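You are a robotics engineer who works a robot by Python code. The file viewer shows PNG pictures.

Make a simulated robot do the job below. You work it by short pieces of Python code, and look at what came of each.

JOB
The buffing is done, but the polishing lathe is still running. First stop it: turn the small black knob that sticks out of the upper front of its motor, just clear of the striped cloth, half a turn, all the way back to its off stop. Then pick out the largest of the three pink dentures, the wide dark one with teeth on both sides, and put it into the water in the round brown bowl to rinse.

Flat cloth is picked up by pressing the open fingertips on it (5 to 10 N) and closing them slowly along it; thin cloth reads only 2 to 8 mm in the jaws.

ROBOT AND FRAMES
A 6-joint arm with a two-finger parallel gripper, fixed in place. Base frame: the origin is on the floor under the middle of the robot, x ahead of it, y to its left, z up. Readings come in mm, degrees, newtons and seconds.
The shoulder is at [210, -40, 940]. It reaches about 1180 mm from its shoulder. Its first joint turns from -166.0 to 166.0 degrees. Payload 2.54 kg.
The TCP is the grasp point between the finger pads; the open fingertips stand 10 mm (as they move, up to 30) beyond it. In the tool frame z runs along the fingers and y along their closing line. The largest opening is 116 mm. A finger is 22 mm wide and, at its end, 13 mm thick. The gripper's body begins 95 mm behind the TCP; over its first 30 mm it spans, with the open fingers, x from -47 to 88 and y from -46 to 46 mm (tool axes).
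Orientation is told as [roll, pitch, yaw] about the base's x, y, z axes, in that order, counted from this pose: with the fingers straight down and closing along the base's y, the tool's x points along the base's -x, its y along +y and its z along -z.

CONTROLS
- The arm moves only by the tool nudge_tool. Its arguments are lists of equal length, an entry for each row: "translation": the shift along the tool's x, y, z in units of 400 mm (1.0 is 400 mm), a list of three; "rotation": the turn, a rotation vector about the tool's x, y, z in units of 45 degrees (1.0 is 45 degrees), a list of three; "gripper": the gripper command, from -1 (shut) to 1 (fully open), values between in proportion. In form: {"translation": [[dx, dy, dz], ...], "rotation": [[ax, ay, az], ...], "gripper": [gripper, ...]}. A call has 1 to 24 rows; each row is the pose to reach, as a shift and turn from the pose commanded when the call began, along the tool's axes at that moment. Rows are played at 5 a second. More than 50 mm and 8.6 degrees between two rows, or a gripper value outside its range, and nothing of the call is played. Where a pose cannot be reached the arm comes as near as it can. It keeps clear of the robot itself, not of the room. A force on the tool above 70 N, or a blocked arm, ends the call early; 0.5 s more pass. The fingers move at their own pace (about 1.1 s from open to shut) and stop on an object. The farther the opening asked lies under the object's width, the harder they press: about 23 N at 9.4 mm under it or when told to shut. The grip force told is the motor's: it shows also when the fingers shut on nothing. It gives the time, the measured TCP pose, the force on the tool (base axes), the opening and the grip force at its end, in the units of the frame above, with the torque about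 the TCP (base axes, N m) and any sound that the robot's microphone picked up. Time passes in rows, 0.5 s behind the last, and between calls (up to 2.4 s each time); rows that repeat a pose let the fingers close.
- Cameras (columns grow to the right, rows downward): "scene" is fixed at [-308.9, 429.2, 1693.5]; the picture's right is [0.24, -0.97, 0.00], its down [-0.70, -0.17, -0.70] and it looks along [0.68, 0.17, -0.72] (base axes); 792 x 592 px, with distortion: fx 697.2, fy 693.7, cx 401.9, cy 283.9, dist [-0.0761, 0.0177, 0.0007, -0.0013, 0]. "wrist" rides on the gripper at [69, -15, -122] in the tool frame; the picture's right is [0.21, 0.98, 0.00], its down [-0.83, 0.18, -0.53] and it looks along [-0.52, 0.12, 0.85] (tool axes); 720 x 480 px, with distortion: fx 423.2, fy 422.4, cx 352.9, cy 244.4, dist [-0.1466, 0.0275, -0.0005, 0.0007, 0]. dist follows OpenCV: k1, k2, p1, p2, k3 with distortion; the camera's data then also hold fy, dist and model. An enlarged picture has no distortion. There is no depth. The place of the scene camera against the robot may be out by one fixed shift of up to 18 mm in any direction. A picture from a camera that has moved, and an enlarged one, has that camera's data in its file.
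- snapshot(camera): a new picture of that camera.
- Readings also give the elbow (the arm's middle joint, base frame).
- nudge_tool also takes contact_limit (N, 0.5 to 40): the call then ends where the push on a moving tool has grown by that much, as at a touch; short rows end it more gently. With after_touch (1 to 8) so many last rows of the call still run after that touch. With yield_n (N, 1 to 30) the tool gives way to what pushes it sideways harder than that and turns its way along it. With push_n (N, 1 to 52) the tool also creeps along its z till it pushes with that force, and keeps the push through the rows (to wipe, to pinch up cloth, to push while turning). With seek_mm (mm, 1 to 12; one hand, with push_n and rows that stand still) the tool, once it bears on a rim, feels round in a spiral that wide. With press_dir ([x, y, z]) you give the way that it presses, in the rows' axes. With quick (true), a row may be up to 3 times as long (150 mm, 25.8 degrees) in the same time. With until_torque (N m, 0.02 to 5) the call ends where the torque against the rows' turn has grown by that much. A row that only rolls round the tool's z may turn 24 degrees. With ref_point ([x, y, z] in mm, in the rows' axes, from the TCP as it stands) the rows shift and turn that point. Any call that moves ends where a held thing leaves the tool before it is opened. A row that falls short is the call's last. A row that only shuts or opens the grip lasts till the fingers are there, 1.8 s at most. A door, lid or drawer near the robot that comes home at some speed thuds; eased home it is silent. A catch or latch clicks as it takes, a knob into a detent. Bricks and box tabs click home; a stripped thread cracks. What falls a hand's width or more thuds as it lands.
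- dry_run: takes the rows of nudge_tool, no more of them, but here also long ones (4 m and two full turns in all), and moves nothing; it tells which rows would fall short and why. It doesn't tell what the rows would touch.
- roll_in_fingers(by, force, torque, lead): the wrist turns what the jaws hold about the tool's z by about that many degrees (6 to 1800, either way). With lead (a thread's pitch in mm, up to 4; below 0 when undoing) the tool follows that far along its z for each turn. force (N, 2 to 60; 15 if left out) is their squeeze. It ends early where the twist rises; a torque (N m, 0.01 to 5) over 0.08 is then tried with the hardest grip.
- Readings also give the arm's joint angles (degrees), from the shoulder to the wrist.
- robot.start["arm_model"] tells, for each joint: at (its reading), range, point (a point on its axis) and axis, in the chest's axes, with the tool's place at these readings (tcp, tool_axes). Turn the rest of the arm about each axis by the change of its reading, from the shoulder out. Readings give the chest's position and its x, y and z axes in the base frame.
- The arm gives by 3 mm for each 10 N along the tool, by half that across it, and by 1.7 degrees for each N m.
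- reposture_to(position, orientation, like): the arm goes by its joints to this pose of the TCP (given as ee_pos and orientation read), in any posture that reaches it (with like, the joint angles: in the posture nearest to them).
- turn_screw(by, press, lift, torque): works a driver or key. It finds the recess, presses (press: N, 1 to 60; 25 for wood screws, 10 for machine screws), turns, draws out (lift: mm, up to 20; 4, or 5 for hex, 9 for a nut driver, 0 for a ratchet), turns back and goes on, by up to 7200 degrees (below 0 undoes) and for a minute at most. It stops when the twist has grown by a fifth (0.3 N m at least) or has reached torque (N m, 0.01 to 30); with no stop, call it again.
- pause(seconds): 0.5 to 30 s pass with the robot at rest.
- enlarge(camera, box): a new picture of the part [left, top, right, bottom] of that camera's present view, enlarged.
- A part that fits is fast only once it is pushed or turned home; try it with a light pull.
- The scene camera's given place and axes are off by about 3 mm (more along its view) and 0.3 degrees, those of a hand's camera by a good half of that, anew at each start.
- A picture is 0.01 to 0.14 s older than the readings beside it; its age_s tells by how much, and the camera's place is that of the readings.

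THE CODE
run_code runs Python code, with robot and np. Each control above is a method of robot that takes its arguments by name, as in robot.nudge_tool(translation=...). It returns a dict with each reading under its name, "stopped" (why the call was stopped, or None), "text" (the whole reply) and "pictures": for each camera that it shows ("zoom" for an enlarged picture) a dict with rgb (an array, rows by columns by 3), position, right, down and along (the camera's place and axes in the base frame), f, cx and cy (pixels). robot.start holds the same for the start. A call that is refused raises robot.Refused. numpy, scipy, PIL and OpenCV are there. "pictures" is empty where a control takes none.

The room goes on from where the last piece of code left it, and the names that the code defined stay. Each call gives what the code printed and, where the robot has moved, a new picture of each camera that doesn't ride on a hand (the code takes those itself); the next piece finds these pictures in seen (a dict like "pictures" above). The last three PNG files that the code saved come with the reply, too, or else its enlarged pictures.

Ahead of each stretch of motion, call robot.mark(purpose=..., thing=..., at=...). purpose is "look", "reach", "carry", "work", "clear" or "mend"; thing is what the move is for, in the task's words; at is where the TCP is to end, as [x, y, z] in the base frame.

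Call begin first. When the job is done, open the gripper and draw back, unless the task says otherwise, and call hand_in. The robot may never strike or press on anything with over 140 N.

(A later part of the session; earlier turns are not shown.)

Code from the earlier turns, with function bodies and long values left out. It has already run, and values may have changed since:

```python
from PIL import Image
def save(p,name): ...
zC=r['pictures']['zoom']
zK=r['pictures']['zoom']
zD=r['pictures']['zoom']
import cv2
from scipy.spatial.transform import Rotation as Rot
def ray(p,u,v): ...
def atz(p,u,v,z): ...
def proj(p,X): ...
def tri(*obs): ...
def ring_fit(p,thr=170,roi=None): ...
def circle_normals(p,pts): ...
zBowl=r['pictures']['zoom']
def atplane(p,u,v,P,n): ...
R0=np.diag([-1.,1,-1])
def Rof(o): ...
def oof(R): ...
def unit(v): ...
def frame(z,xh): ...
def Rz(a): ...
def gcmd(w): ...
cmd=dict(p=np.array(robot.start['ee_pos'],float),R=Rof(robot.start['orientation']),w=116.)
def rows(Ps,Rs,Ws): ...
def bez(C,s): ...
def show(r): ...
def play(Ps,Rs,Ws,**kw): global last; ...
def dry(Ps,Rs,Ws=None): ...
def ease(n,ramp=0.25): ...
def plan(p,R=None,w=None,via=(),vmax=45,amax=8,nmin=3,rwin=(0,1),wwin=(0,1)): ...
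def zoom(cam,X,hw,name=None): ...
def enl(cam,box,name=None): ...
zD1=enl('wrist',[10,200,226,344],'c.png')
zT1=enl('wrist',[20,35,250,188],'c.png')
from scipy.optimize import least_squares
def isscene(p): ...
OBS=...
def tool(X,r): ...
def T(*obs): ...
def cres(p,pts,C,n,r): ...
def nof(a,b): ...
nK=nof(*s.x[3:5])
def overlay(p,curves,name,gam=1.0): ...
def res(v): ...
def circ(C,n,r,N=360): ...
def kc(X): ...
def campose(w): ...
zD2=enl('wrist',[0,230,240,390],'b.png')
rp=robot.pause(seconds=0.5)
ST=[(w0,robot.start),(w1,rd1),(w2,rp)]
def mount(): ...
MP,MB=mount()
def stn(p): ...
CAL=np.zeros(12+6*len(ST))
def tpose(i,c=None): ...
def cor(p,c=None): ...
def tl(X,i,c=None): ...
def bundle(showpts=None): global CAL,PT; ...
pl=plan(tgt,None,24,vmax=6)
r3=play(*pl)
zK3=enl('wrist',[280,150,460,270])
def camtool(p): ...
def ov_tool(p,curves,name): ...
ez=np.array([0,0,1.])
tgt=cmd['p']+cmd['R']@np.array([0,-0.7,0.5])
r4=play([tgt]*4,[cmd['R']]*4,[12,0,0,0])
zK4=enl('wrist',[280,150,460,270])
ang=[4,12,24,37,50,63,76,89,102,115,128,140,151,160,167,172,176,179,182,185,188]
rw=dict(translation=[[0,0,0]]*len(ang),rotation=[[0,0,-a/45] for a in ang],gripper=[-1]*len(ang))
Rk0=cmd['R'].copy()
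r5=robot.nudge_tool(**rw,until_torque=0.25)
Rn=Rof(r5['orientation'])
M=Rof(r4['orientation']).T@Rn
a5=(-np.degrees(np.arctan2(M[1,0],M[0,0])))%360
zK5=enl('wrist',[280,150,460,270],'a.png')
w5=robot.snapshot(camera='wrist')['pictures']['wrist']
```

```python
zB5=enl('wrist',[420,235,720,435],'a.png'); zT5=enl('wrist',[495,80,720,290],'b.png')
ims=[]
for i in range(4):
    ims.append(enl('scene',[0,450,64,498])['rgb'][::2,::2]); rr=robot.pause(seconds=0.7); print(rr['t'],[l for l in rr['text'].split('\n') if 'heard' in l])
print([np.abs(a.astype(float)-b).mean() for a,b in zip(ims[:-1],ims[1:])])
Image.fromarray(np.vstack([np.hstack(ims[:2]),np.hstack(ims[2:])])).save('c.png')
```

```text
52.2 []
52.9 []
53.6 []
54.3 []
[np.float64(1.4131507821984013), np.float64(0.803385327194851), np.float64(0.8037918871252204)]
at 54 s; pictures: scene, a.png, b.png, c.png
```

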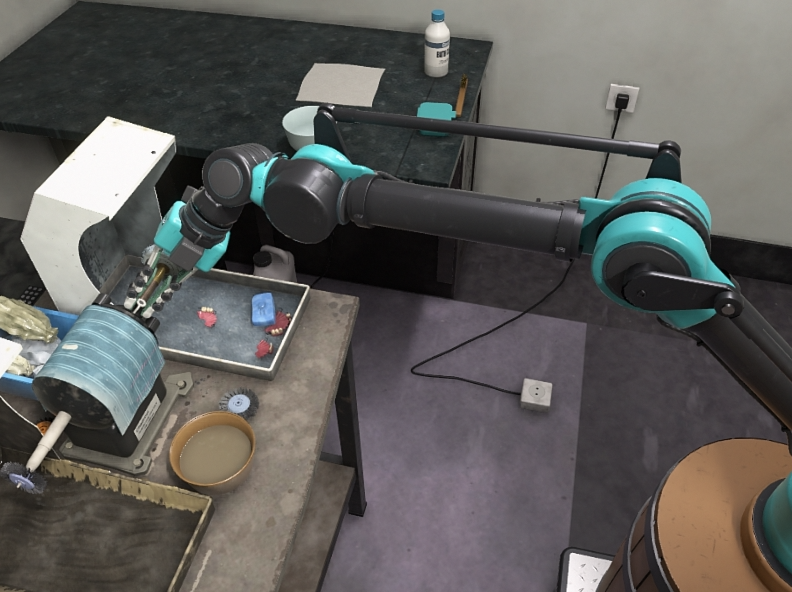

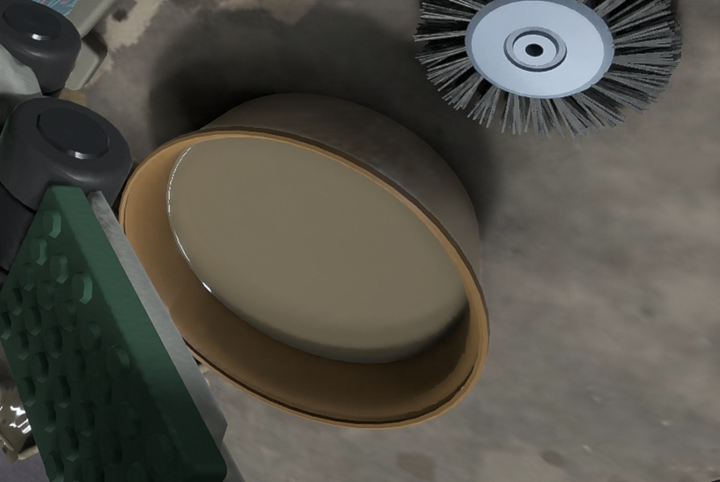

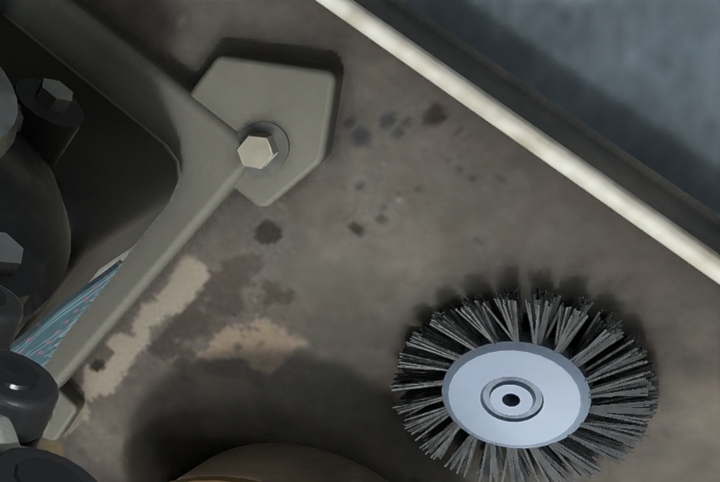

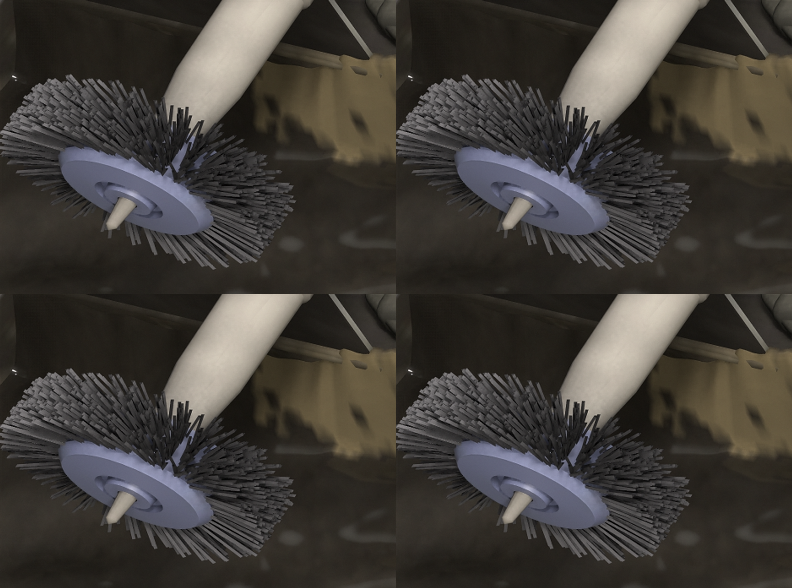

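```python
ST.append((w5,r5))
OBS['brush'].append((zT5,511,400)); OBS['st1'].append((zT5,268,232)); OBS['st2'].append((zT5,356,229)); OBS['knob'].append((zK5,299,208))
OBS['bolt']=[(zT5,255,152),(zT1,612,293)]
bundle(['brush','st1','knob','dtip','tc','tc2','bolt'])
D3={}
for nm,a,b in [('molar',(242,232),(361,317)),('mid',(216,241),(390,313)),('pre',(189,254),(421,307)),('far molar',(186,372),(480,192)),('far inc',(153,343),(494,224)),
               ('clasp end',(283,399),(405,142)),('clasp2 end',(213,388),(466,174)),('small inc',(200,103),(343,447)),('small clasp',(283,179),(298,376)),('soap mark',(385,372),(272,135)),('pt',(250,382),(426,171)),('pt2',(294,223),(313,333))]:
    D3[nm],e=T((zD1,*a),(zD,*b)); print(nm,D3[nm],e)
def ortho(p,z,x0,x1,y0,y1,sc=6):
    xs=np.arange(x0,x1,1/sc); ys=np.arange(y1,y0,-1/sc); X,Y=np.meshgrid(xs,ys)
    uv=proj(cor(p),np.c_[X.ravel(),Y.ravel(),np.full(X.size,z)]).reshape(*X.shape,2).astype(np.float32)
    im=cv2.remap(p['rgb'],uv[...,0],uv[...,1],cv2.INTER_CUBIC)
    im=(255*(im/255.)**0.8).astype(np.uint8); g=im.copy()
    for x in range(int(np.ceil(x0/10))*10,x1,10): cv2.line(g,(int((x-x0)*sc),0),(int((x-x0)*sc),im.shape[0]),(255,255,255),1)
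    for y in range(int(np.ceil(y0/10))*10,y1,10): cv2.line(g,(0,int((y1-y)*sc)),(im.shape[1],int((y1-y)*sc)),(255,255,255),1)
    im=cv2.addWeighted(im,0.8,g,0.2,0)
    for x in range(int(np.ceil(x0/10))*10,x1,10): cv2.putText(im,str(x),(int((x-x0)*sc)+2,12),0,0.4,(255,255,0),1)
    for y in range(int(np.ceil(y0/10))*10,y1,10): cv2.putText(im,str(y),(2,int((y1-y)*sc)-2),0,0.4,(255,255,0),1)
    return im
Image.fromarray(ortho(zD1,789,340,490,785,905)).save('a.png')
Image.fromarray(ortho(zD,789,340,490,785,905)).save('b.png')
bw=[(120,205),(150,155),(230,128),(320,143),(420,205),(475,280),(490,340),(465,400),(385,428),(290,410),(210,368)]
bs=[(132,370),(165,268),(260,177),(400,140),(510,168),(570,235),(583,295),(560,390),(470,484),(330,533),(220,512),(155,450)]
s=least_squares(lambda v:np.r_[cres(zB5,bw,v[:3],ez,v[3]),cres(zBowl,bs,v[:3],ez,v[3])],[120,815,835,60]); print('bowl rim',s.x,s.fun.std()); BW=s.x
ww=[(190,148),(168,200),(180,250),(210,291),(290,345),(370,362),(440,340)]; ws=[(190,385),(215,322),(262,268),(302,242),(410,212),(500,235),(550,290)]
s=least_squares(lambda v:np.r_[cres(zB5,ww,v[:3],ez,v[3]),cres(zBowl,ws,v[:3],ez,v[3])],[120,815,815,55]); print('water',s.x,s.fun.std()); WA=s.x
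```

```text
cost 16.9935270845636 cal
 [[-5.022 -1.753 -5.1   -0.068 -0.043  0.366]
 [-0.516 -1.569 -0.142 -0.182  0.212  0.051]
 [ 0.119  0.076 -0.102  0.026 -0.023  0.009]
 [-0.223  0.617  0.84  -0.068  0.023  0.007]
 [ 0.065 -0.586 -0.815  0.026 -0.014 -0.057]
 [ 0.06  -0.135  0.046 -0.045 -0.026  0.02 ]]
brush [230.078 830.554 793.128] 
st1 [217.009 915.093 779.398] 
knob [248.077 952.844 975.729] [ 2.468  2.28  30.08 ]
dtip [380.988 850.093 788.554] 
tc [480.011 798.691 810.64 ] 
tc2 [290.726 798.573 809.309] 
bolt [241.225 934.73  794.21 ] 
molar [378.167 828.908 797.509] [0.5, 0.5]
mid [380.382 823.071 797.796] [0.6, 0.6]
pre [383.972 817.283 797.261] [0.5, 0.5]
far molar [420.665 817.118 794.918] [0.4, 0.4]
far inc [409.149 809.479 798.538] [0.7, 0.7]
clasp end [435.771 840.939 789.646] [0.0, 0.0]
clasp2 end [428.893 823.803 790.521] [0.1, 0.1]
small inc [340.427 818.683 800.699] [1.0, 1.0]
small clasp [365.453 839.28  789.893] [0.0, 0.0]
soap mark [425.38  866.535 797.726] [1.2, 1.2]
pt [428.054 832.736 790.515] [0.2, 0.2]
pt2 [381.074 842.74  785.258] [0.2, 0.2]
bowl rim [127.769 820.602 830.341  60.768] 0.4177030171392122
water [127.521 820.479 807.471  51.066] 0.1822136830434536
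at 54 s; pictures: a.png, b.png
```

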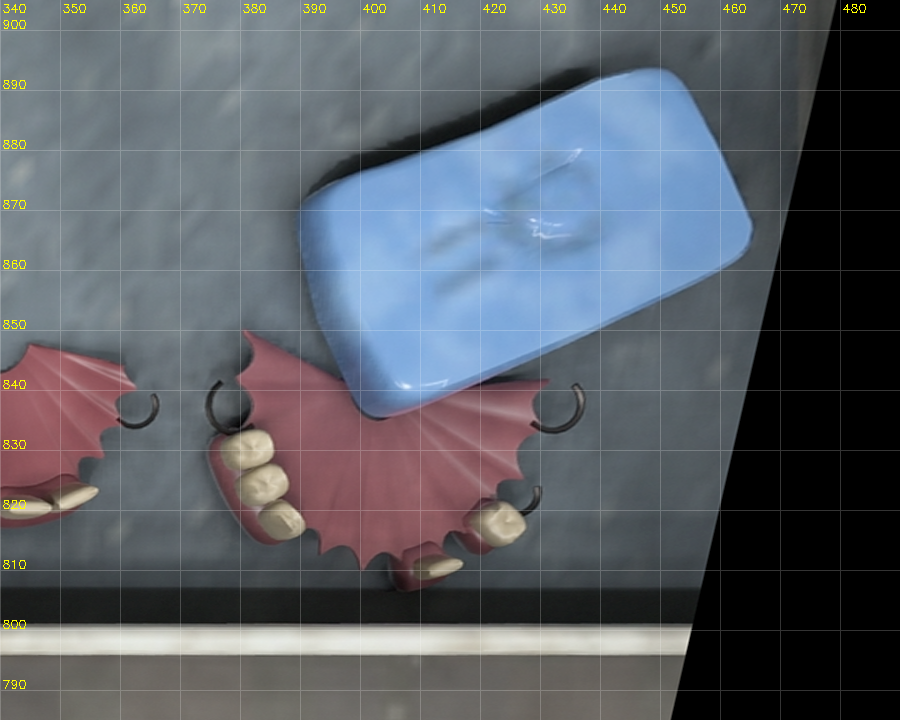

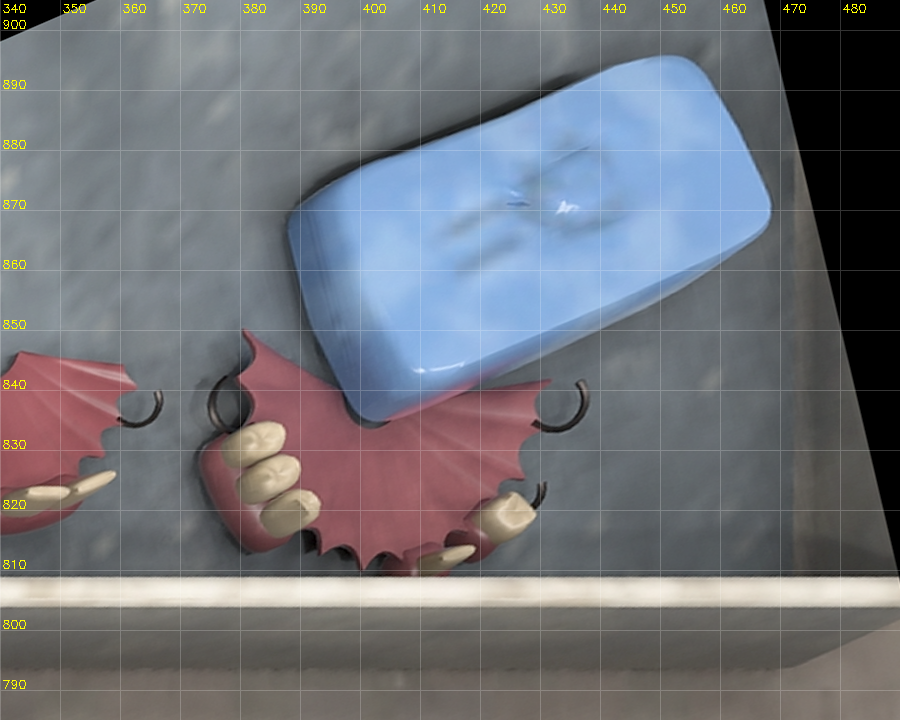

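```python
p0=cmd['p'].copy(); R=cmd['R'].copy()
robot.mark(purpose='clear',thing='small black knob',at=(p0+nK*32).tolist())
r=play([p0,p0,p0+nK*4,p0+nK*14,p0+nK*25,p0+nK*32],[R]*6,[26,26,26,26,30,34])
Rd=Rz(100)@R0; Pd=np.array([406.8,829.6,868])
pl=plan(Pd,Rd,69,via=[cmd['p']+nK*50,Pd+[0,0,150]],vmax=35,amax=8.2,rwin=(0,0.9),wwin=(0,0.8)); print(len(pl[0]))
rr=dry(*pl); rr2=dry([Pd,Pd-[0,0,60]],[Rd,Rd])
if r['stopped'] is None and 'every row' in rr['text'] and 'every row' in rr2['text']:
    robot.mark(purpose='reach',thing='largest pink denture',at=[406.8,829.6,812])
    r6=play(*pl)
    w6=robot.snapshot(camera='wrist')['pictures']['wrist']; save(w6,'a.png')
    zD6=zoom('wrist',[405,828,790],135,'b.png')
    zK6=enl('scene',[115,285,170,326],'c.png')
```

```text
{'t': 56.4, 'stopped': None, 'ee_pos': [261.2, 924.3, 1010.9], 'orientation': [-41.1, -8.5, -162.7], 'ft_force': [0.4, -0.3, -0.3], 'wrist_torque': [0.02, 0.0, 0.01], 'gripper_width': 34.1, 'grasp_force': 0.1, 'joint angles': [-81.3, 48.2, 0.0, 95.7, 27.6, 57.1, -121.2]}
17
every row is in reach
every row is in reach
{'t': 60.2, 'stopped': None, 'ee_pos': [407.3, 830.1, 868.4], 'orientation': [0.2, 0.1, 100.1], 'ft_force': [-0.6, -0.1, 0.4], 'wrist_torque': [0.01, 0.01, -0.03], 'gripper_width': 69.6, 'grasp_force': 0.1, 'joint angles': [-77.2, 62.7, 0.0, 94.1, 0.2, 90.0, -23.0]}
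at 60 s; pictures: scene, a.png, b.png, c.png
```

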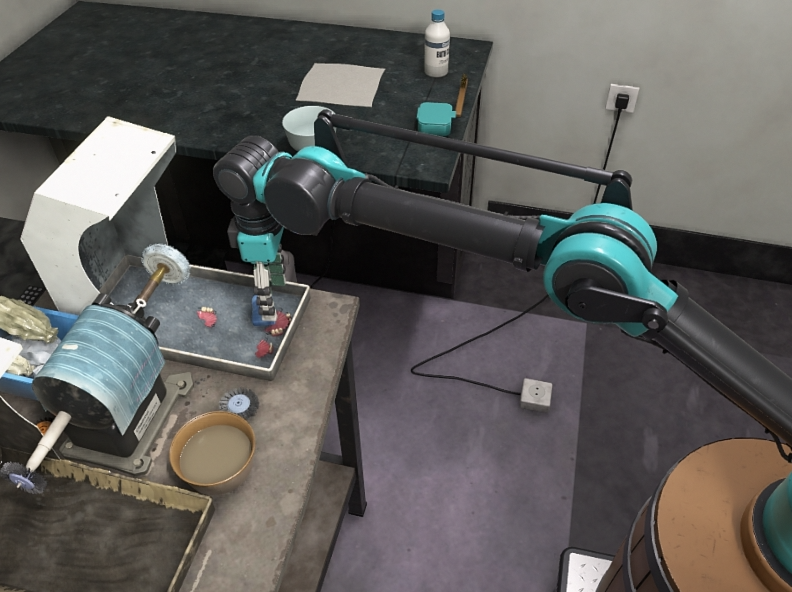

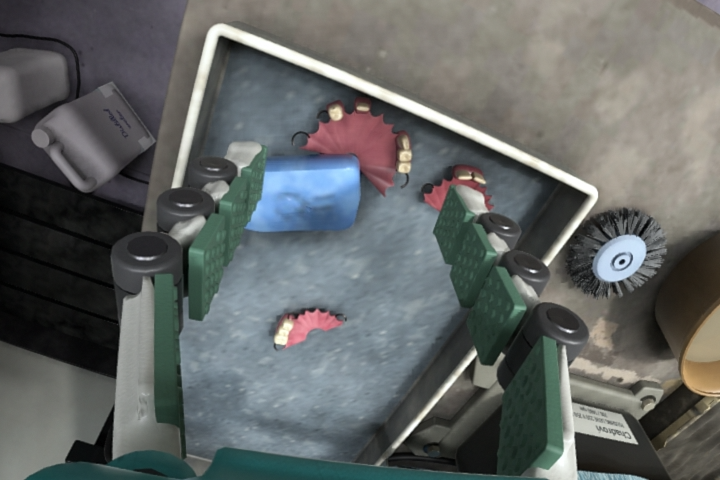

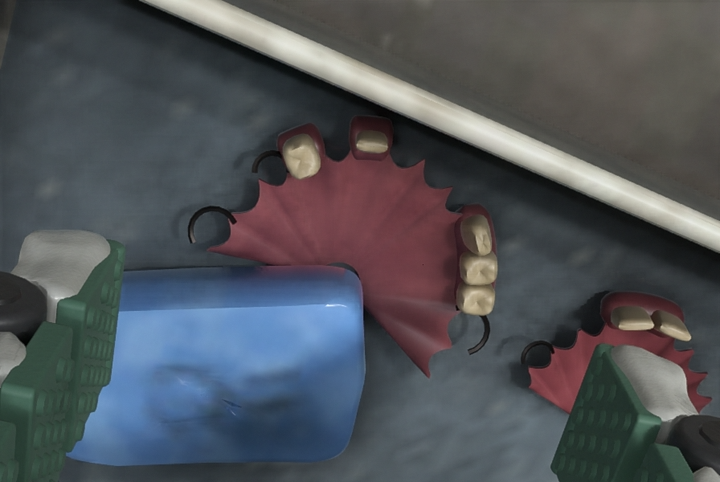

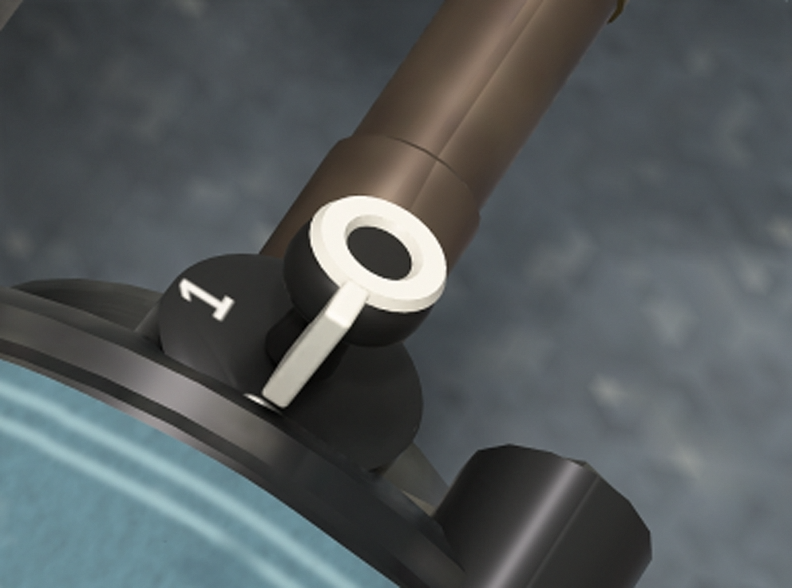

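```python
r6=robot.pause(seconds=0.5); show(r6)
print('pointer angle',np.degrees(np.arccos(unit(atplane(cor(zK),425,181,PT['knob'],nK)-atplane(cor(zK),383,247.6,PT['knob'],nK))@unit(atplane(cor(zK),339,317,PT['knob'],nK)-atplane(cor(zK),383,247.6,PT['knob'],nK)))))
ST.append((w6,r6)); print(tool(w6['position'],r6))
OBS['dtip'].append((zD6,429,377)); OBS['dtip2'].append((zD6,208,249)); OBS['brush'].append((w6,621.5,260.5))
OBS['ce']=[(zD1,283,399),(zD,405,142),(zD6,194,243)]; OBS['ce2']=[(zD1,213,388),(zD,466,174),(zD6,255,172)]
OBS['molar']=[(zD1,242,232),(zD,361,317),(zD6,477,299)]; OBS['fmolar']=[(zD1,186,372),(zD,480,192),(zD6,301,158)]
OBS['sp']=[(zD1,289,168),(zD,280,389),(zD6,528,368)]; OBS['f1']=[(zD1,152,301),(zD6,424,159)]; OBS['f2']=[(zD1,163,276),(zD6,453,188)];OBS['f3']=[(zD1,219,379),(zD6,259,180),(zD,459,184)]
OBS['ce3']=[(zD1,291,213),(zD6,470,352)]
bundle(['brush','st1','dtip','dtip2','tc','tc2','ce','ce2','ce3','molar','fmolar','sp','f1','f2','f3'])
def orth0(p,z,x0,x1,y0,y1,sc=2):
    X,Y=np.meshgrid(np.arange(x0,x1,1/sc),np.arange(y1,y0,-1/sc))
    uv=proj(cor(p),np.c_[X.ravel(),Y.ravel(),np.full(X.size,z)]).reshape(*X.shape,2).astype(np.float32)
    g=cv2.remap(p['rgb'].mean(2).astype(np.float32),uv[...,0],uv[...,1],cv2.INTER_LINEAR); g=cv2.GaussianBlur(g,(0,0),1.5)-cv2.GaussianBlur(g,(0,0),8); return (g-g.mean())/g.std()
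zFl=enl('wrist',[270,190,480,330])
for z in np.arange(777,788,1.):
    box=(335,378,862,915); a=orth0(zFl,z,*box); print(z,[round(float((a*orth0(p,z,*box)).mean()),3) for p in (zC,zD1,zD2)])
def footprint(im,c,yaw,w,x0,y1,sc=6,col=(0,255,0)):
    u=Rz(yaw-90)[:2,0]; v=Rz(yaw-90)[:2,1]
    for s in (-1,1):
        q=np.array([c+s*u*a+v*b for a,b in [(w/2,-11),(w/2+13,-11),(w/2+13,11),(w/2,11)]])
        cv2.polylines(im,[np.c_[(q[:,0]-x0)*sc,(y1-q[:,1])*sc].astype(np.int32)],True,col,1,cv2.LINE_AA)
    return im
im=footprint(ortho(zD6,789,340,470,785,885),np.array([406.8,829.6]),100,69,340,885); Image.fromarray(im).save('a.png')
zF6=enl('scene',[230,270,320,337],'b.png'); zD6b=enl('wrist',[280,90,445,200],'c.png')
P,R=tpose(4)
for uv,y in [((118,243),-36.3),((603,346),36.3),((553,470),36.3)]: print(tl(atplane(cor(zD6),*uv,P+R[:,1]*y,R[:,1]),4))
for uv in [(118,243),(603,346)]: print(tl(atplane(cor(zD6),*uv,P+R[:,0]*11.2,R[:,0]),4))
```

```text
{'t': 60.7, 'stopped': None, 'ee_pos': [407.2, 830.2, 868.6], 'orientation': [0.2, 0.1, 100.3], 'ft_force': [-0.3, 0.7, -0.7], 'wrist_torque': [0.0, 0.01, -0.01], 'gripper_width': 69.6, 'grasp_force': 0.0, 'joint angles': [-77.2, 62.7, 0.0, 94.0, 0.2, 90.0, -23.0]}
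pointer angle 179.91235501608458
[  69.914  -15.671 -121.834]
cost 33.27431976371997 cal
 [[-3.861 -3.001 -5.311 -0.117 -0.091  0.307]
 [-0.543 -1.534 -0.504 -0.162  0.193  0.087]
 [ 0.114  0.023 -0.157  0.047 -0.025  0.005]
 [-0.235  0.547  0.834 -0.055  0.033 -0.044]
 [ 0.003 -0.596 -0.929  0.029 -0.002 -0.086]
 [ 0.131 -0.173  0.003 -0.049 -0.028  0.021]
 [ 0.003  0.178  0.211 -0.03  -0.009  0.11 ]]
brush [230.067 830.229 793.227] 
st1 [216.97  914.859 779.307] 
dtip [380.472 849.758 789.444] 
dtip2 [431.383 841.17  789.477] 
tc [480.229 798.682 810.487] 
tc2 [290.799 798.287 809.358] 
ce [434.395 840.313 791.658] 
ce2 [428.27  823.403 791.544] 
molar [380.096 829.265 794.739] 
fmolar [421.458 817.159 794.091] 
sp [362.074 840.928 789.008] 
f1 [400.195 809.801 789.835] 
f2 [392.933 812.361 790.103] 
f3 [426.974 825.048 789.175] 
ce3 [375.512 840.978 791.069] 
777.0 [-0.12, -0.113, -0.115]
778.0 [-0.121, -0.063, -0.09]
779.0 [-0.079, 0.02, -0.03]
780.0 [0.036, 0.156, 0.084]
781.0 [0.252, 0.338, 0.268]
782.0 [0.496, 0.515, 0.468]
783.0 [0.601, 0.6, 0.58]
784.0 [0.47, 0.543, 0.525]
785.0 [0.208, 0.374, 0.338]
786.0 [-0.012, 0.173, 0.127]
787.0 [-0.115, 0.014, -0.021]
[ 10.474 -36.3    27.851]
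[11.206 36.3   25.238]
[-11.658  36.3    26.565]
[ 11.2   -36.045  25.958]
[11.2   36.306 25.255]
at 61 s; pictures: scene, a.png, b.png, c.png
```

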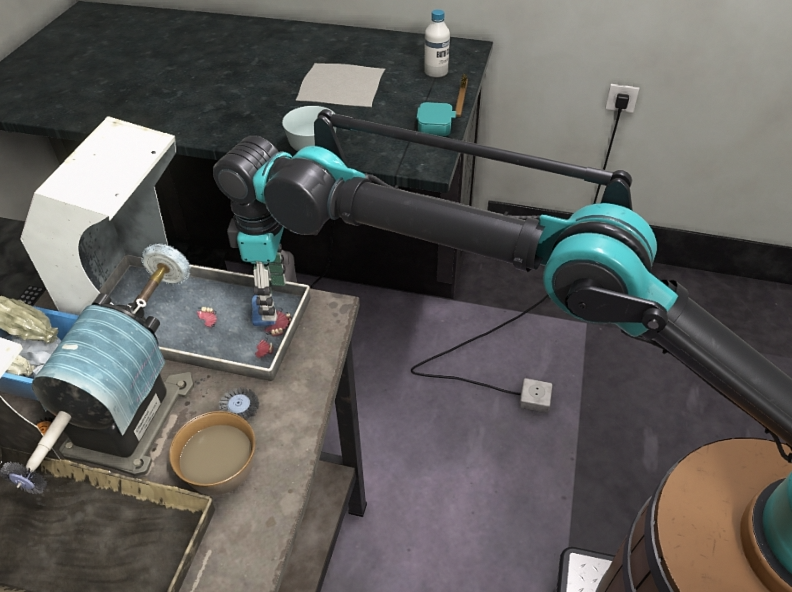

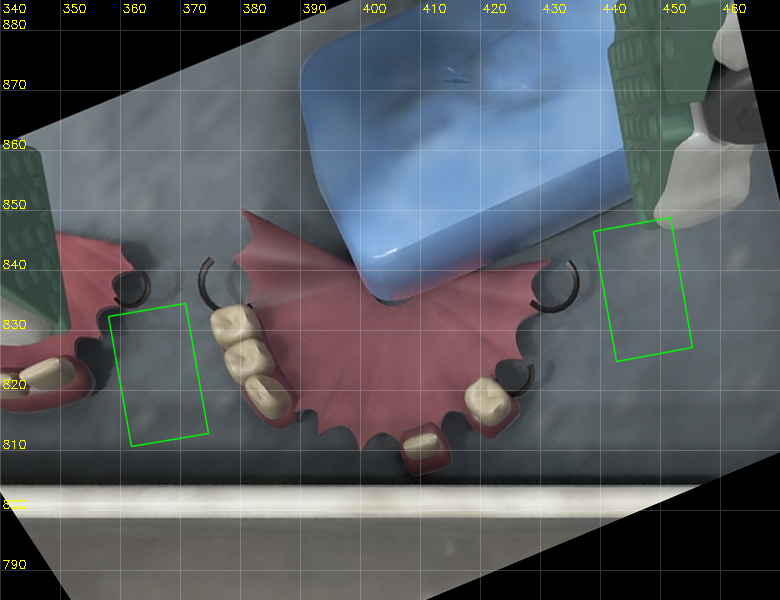

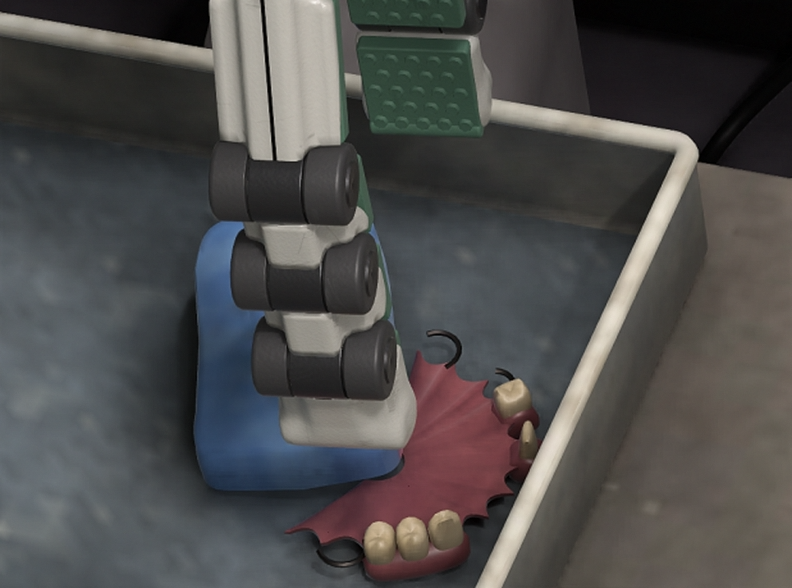

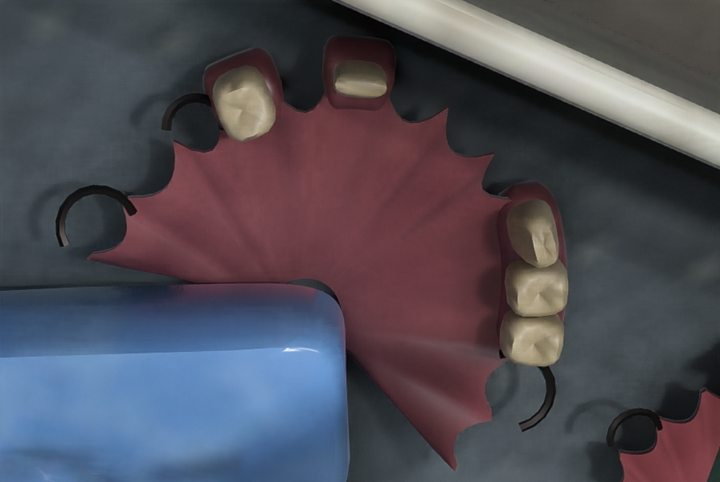

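```python
robot.mark(purpose='reach',thing='largest pink denture',at=[406.5,829.3,812.5])
r7=play(*plan(np.array([406.5,829.3,827]),Rd,65.5,vmax=14))
w7=robot.snapshot(camera='wrist')['pictures']['wrist']; ST.append((w7,r7))
zD7=enl('wrist',[215,90,515,290],'b.png')
im=footprint(ortho(zD7,789.5,340,470,785,885),np.array(r7['ee_pos'][:2]),r7['orientation'][2],r7['gripper_width'],340,885); Image.fromarray(im).save('a.png')
```

```text
{'t': 62.0, 'stopped': None, 'ee_pos': [407.2, 829.6, 827.9], 'orientation': [0.2, 0.1, 100.3], 'ft_force': [0.3, 0.8, -0.4], 'wrist_torque': [-0.01, 0.01, 0.01], 'gripper_width': 66.3, 'grasp_force': 0.0, 'joint angles': [-77.2, 63.9, 0.0, 98.7, 0.2, 90.0, -23.0]}
at 62 s; pictures: scene, b.png, a.png
```

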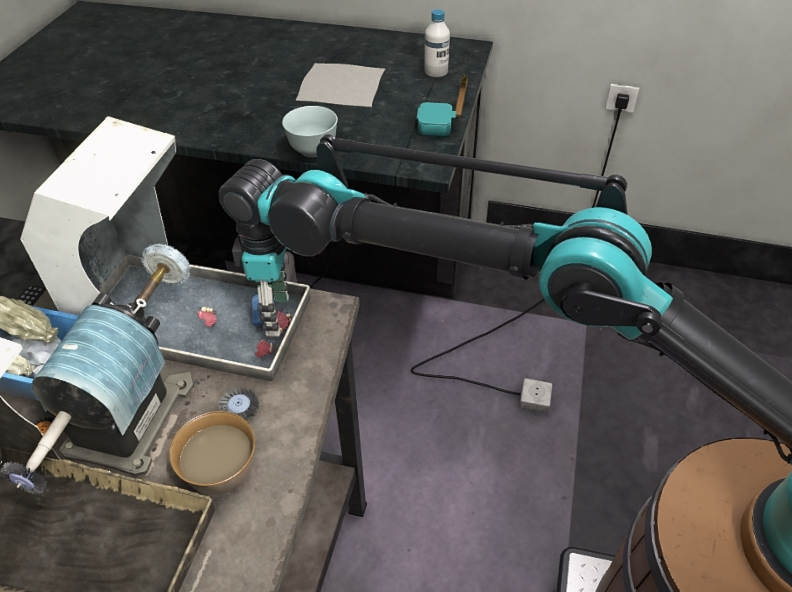

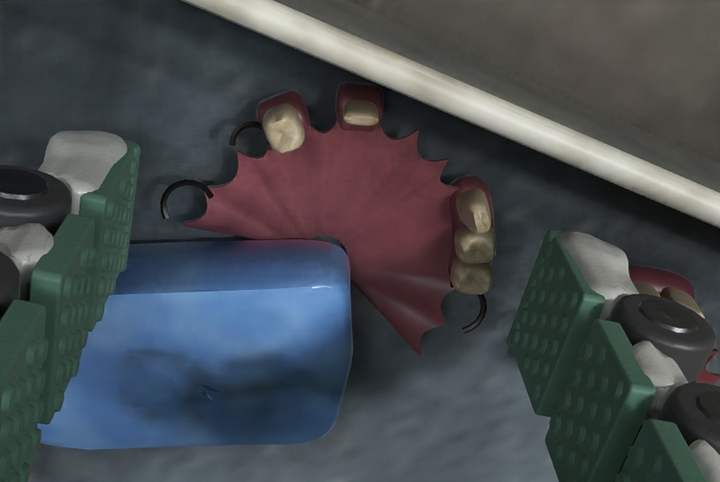

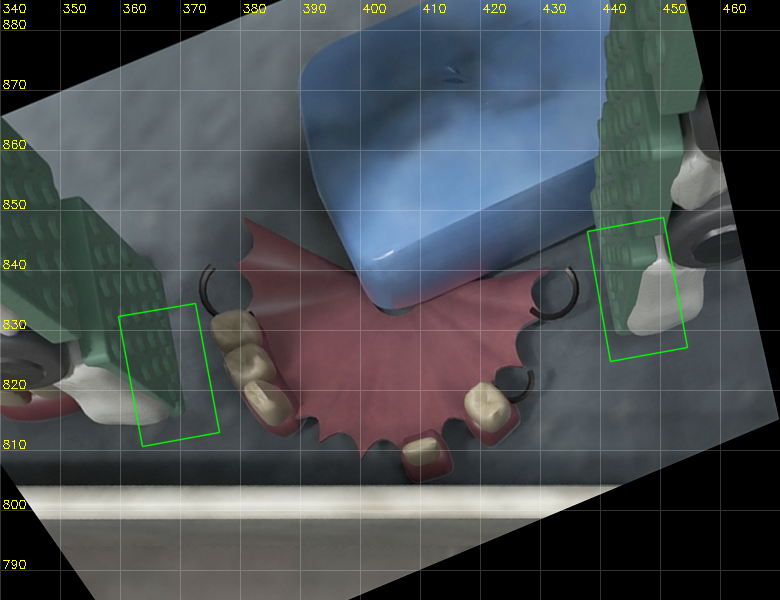

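```python
r8=play(*plan(np.array([406.5,828.3,811.8]),Rd,65.5,vmax=6),contact_limit=4)
if r8['stopped'] is None:
    r8=play([cmd['p']]*6,[Rd]*6,[62,58.5,55,51.5,48,48]); print(r8['text'])
w8=robot.snapshot(camera='wrist')['pictures']['wrist']; ST.append((w8,r8))
zD8=enl('wrist',[215,90,515,290],'a.png'); zF8=enl('scene',[230,295,320,362],'b.png')
```

```text
{'t': 63.4, 'stopped': None, 'ee_pos': [408.5, 828.4, 812.3], 'orientation': [0.3, 0.1, 100.3], 'ft_force': [0.5, -0.1, 0.9], 'wrist_torque': [-0.01, 0.01, 0.03], 'gripper_width': 66.3, 'grasp_force': 0.0, 'joint angles': [-77.1, 64.4, 0.0, 100.5, 0.2, 90.1, -23.0]}
{'t': 65.4, 'stopped': None, 'ee_pos': [408.6, 829.1, 813.2], 'orientation': [0.1, 0.2, 100.1], 'ft_force': [1.0, 1.4, 1.8], 'wrist_torque': [0.04, -0.02, 0.0], 'gripper_width': 60.0, 'grasp_force': 22.3, 'joint angles': [-77.2, 64.4, 0.0, 100.5, 0.0, 90.2, -22.9]}
t: 65.4
ee_pos: [408.6, 829.1, 813.2]
orientation: [0.1, 0.2, 100.1]
ft_force: [1.0, 1.4, 1.8]
mean force: [-0.05, -0.19, 0.52]
wrist_torque: [0.04, -0.02, 0.0]
gripper_width: 60.0
grasp_force: 22.3
joint angles: [-77.2, 64.4, 0.0, 100.5, 0.0, 90.2, -22.9]
elbow: [299.1, 353.9, 1131.1]
joints allow a turn about the tool's z of: [190.0, -150.0]
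chest position: [210.4, 2.2, 938.8]
chest axes: [[1.0, 0.0, -0.0006], [0.0, 1.0, -0.0023], [0.0006, 0.0023, 1.0]]
at 65 s; pictures: scene, a.png, b.png
```

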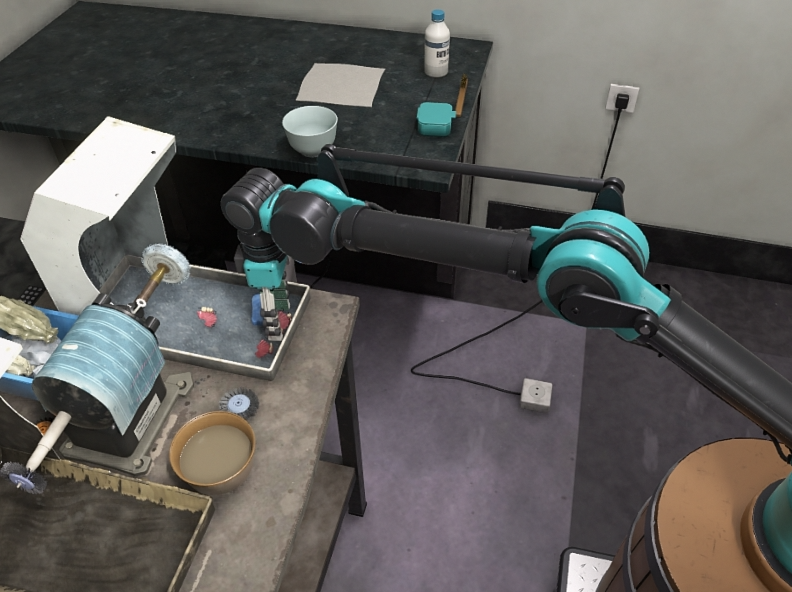

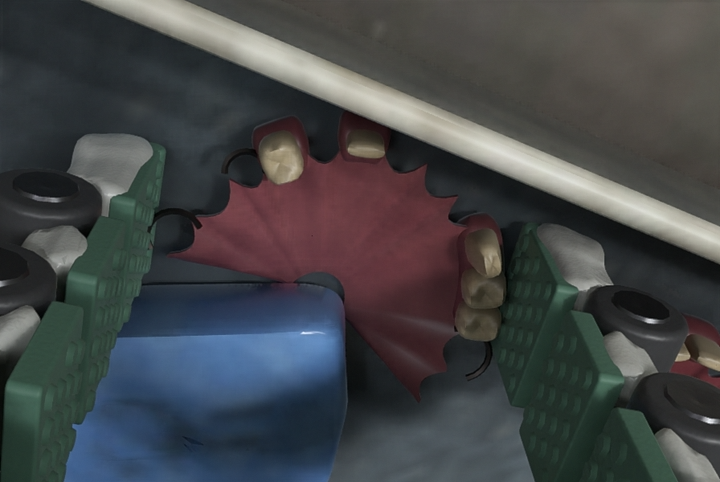

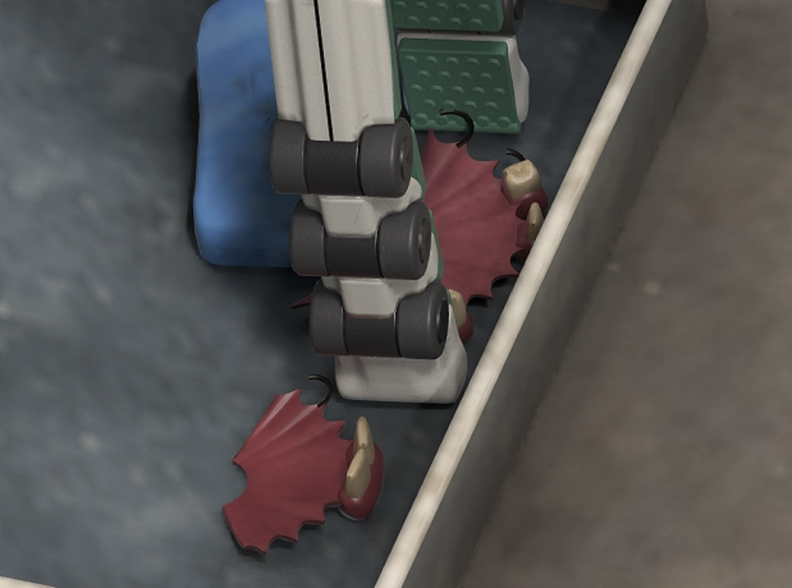

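```python
robot.mark(purpose='carry',thing='largest pink denture, to the water in the round brown bowl',at=[127.7,820.5,832])
r9=play(*plan(cmd['p']+[0,0,42],Rd,48,vmax=11))
w9=robot.snapshot(camera='wrist')['pictures']['wrist']; ST.append((w9,r9))
zD9=enl('wrist',[215,90,515,290],'a.png'); zF9=enl('scene',[230,285,320,362],'b.png')
```

```text
{'t': 66.8, 'stopped': None, 'ee_pos': [408.2, 828.3, 853.7], 'orientation': [0.2, 0.4, 100.0], 'ft_force': [0.7, -1.1, 1.0], 'wrist_torque': [-0.01, 0.02, -0.02], 'gripper_width': 60.0, 'grasp_force': 22.5, 'joint angles': [-77.2, 62.8, 0.0, 96.0, 0.0, 90.2, -23.0]}
at 67 s; pictures: scene, a.png, b.png
```

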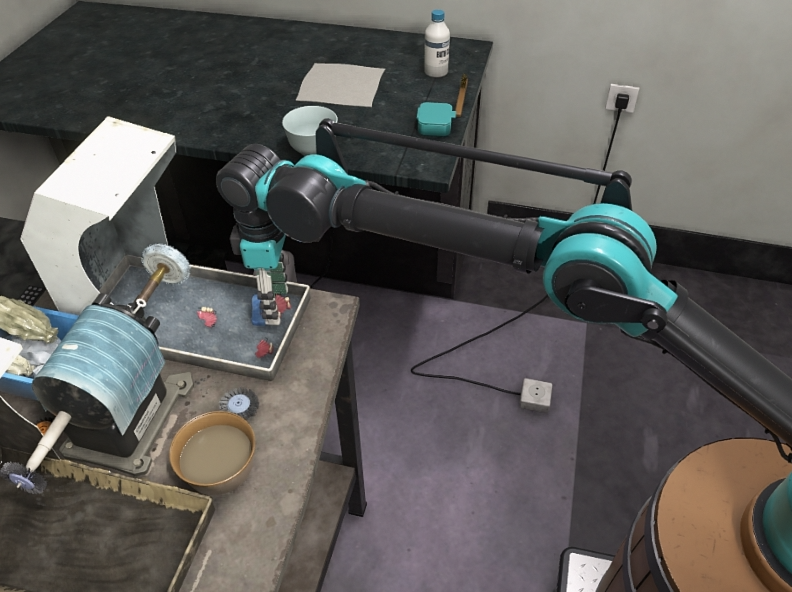

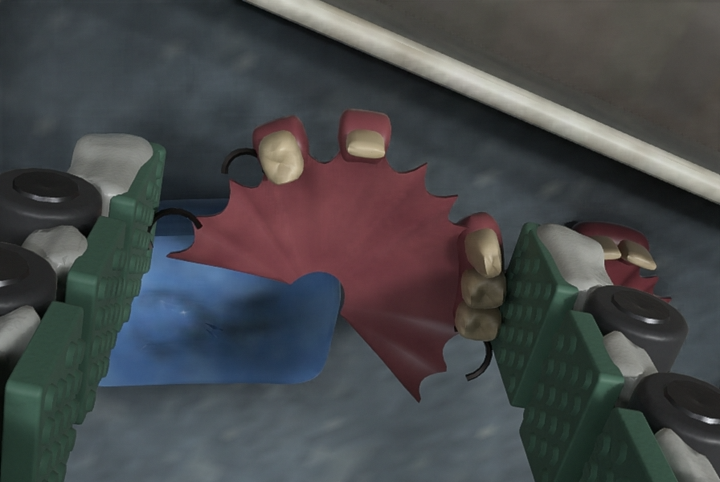

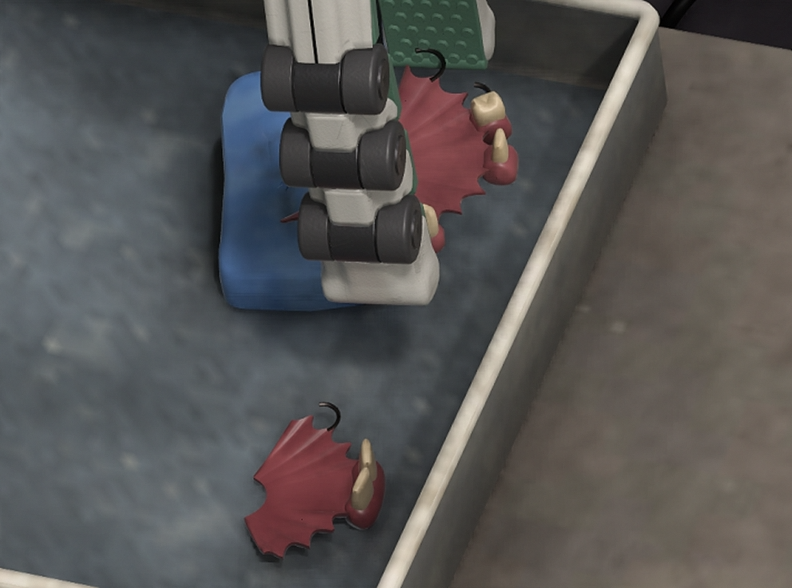

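```python
Pb=np.array([127.7,820.5,866])
pl=plan(Pb,Rd,48,via=[cmd['p']+[-10,0,65],Pb+[0,0,110]],vmax=30); rr=dry(*pl)
if 'every row' in rr['text']:
    r10=play(*pl)
    w10=robot.snapshot(camera='wrist')['pictures']['wrist']; ST.append((w10,r10))
    zB10=enl('wrist',[170,30,560,290])
    overlay(zB10,[(circ(BW[:3],ez,BW[3]),(0,255,0)),(circ(WA[:3],ez,WA[3]),(0,255,255))],'a.png')
    zF10=enl('scene',[140,370,300,500],'b.png')
```

```text
every row is in reach
{'t': 70.0, 'stopped': None, 'ee_pos': [129.5, 820.0, 865.0], 'orientation': [0.1, 0.4, 100.0], 'ft_force': [0.1, -0.8, -0.4], 'wrist_torque': [0.05, 0.04, 0.0], 'gripper_width': 60.0, 'grasp_force': 22.1, 'joint angles': [-95.3, 57.1, 0.0, 99.8, 0.1, 90.2, -4.8]}
at 70 s; pictures: scene, a.png, b.png
```

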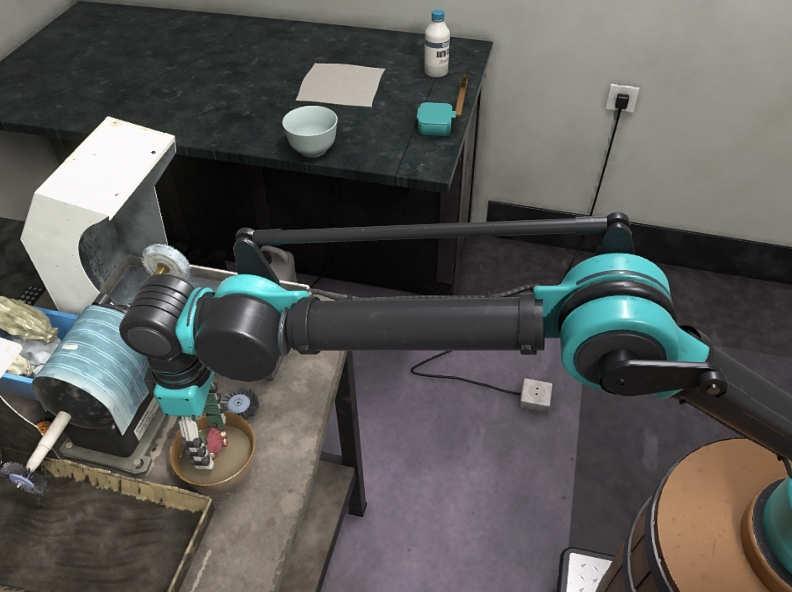

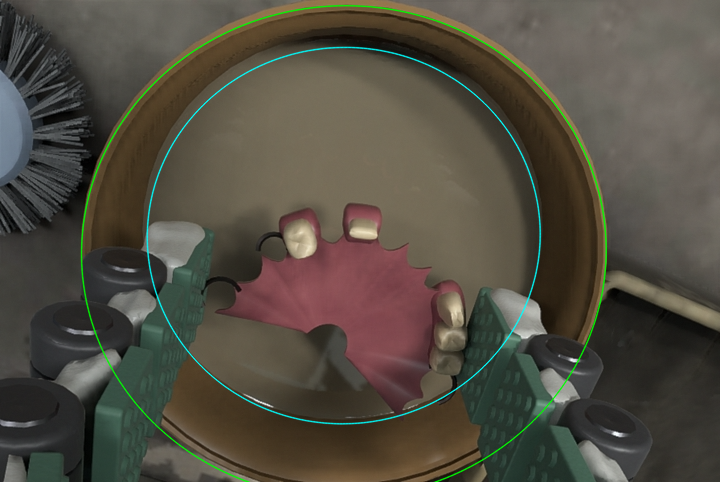

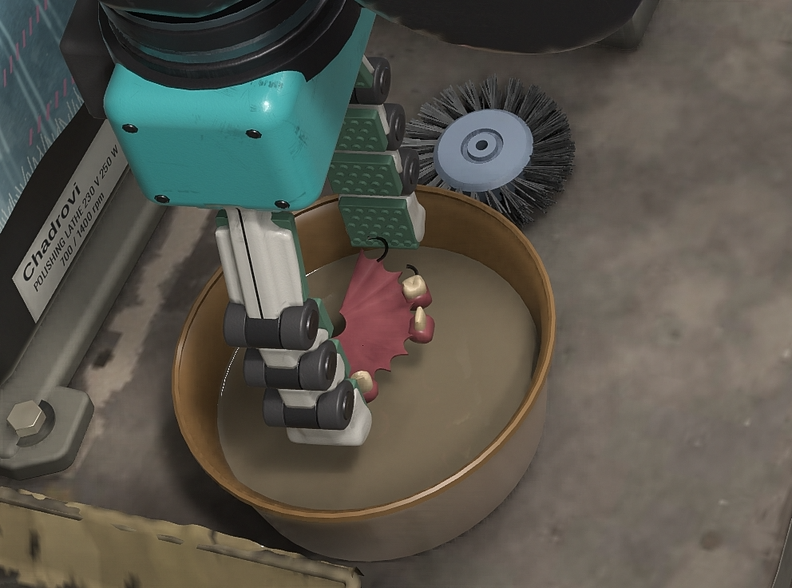

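```python
r11=play(*plan(np.array([126.9,819.9,831.5]),Rd,48,vmax=8),contact_limit=3)
zF11=enl('scene',[140,380,300,500],'a.png')
if r11['stopped'] is None:
    robot.mark(purpose='clear',thing='largest pink denture in the bowl',at=[140,770,990])
    r12=play([cmd['p']]*5,[Rd]*5,[58,62,65,65,65]); print(r12['text'])
zB12=enl('wrist',[170,50,560,310],'b.png'); zF12=enl('scene',[140,380,300,500],'c.png')
```

```text
{'t': 71.9, 'stopped': None, 'ee_pos': [126.5, 820.1, 833.1], 'orientation': [0.1, 0.2, 100.1], 'ft_force': [0.9, -0.1, 0.1], 'wrist_torque': [0.0, 0.03, -0.03], 'gripper_width': 60.0, 'grasp_force': 22.4, 'joint angles': [-95.5, 58.3, 0.0, 103.8, 0.1, 90.2, -4.6]}
{'t': 73.1, 'stopped': None, 'ee_pos': [128.2, 819.4, 830.8], 'orientation': [0.2, 0.1, 100.1], 'ft_force': [-0.5, 0.3, -0.6], 'wrist_torque': [-0.01, -0.01, 0.01], 'gripper_width': 65.0, 'grasp_force': 0.0, 'joint angles': [-95.4, 58.2, 0.0, 103.9, 0.2, 89.9, -4.7]}
t: 73.1
ee_pos: [128.2, 819.4, 830.8]
orientation: [0.2, 0.1, 100.1]
ft_force: [-0.5, 0.3, -0.6]
mean force: [0.11, -0.03, 0.07]
wrist_torque: [-0.01, -0.01, 0.01]
gripper_width: 65.0
grasp_force: 0.0
joint angles: [-95.4, 58.2, 0.0, 103.9, 0.2, 89.9, -4.7]
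elbow: [174.3, 338.7, 1176.4]
joints allow a turn about the tool's z of: [170.0, -160.0]
chest position: [210.1, 2.2, 938.8]
chest axes: [[1.0, 0.0, -0.0004], [0.0, 1.0, -0.0024], [0.0004, 0.0024, 1.0]]
at 73 s; pictures: scene, a.png, b.png, c.png
```

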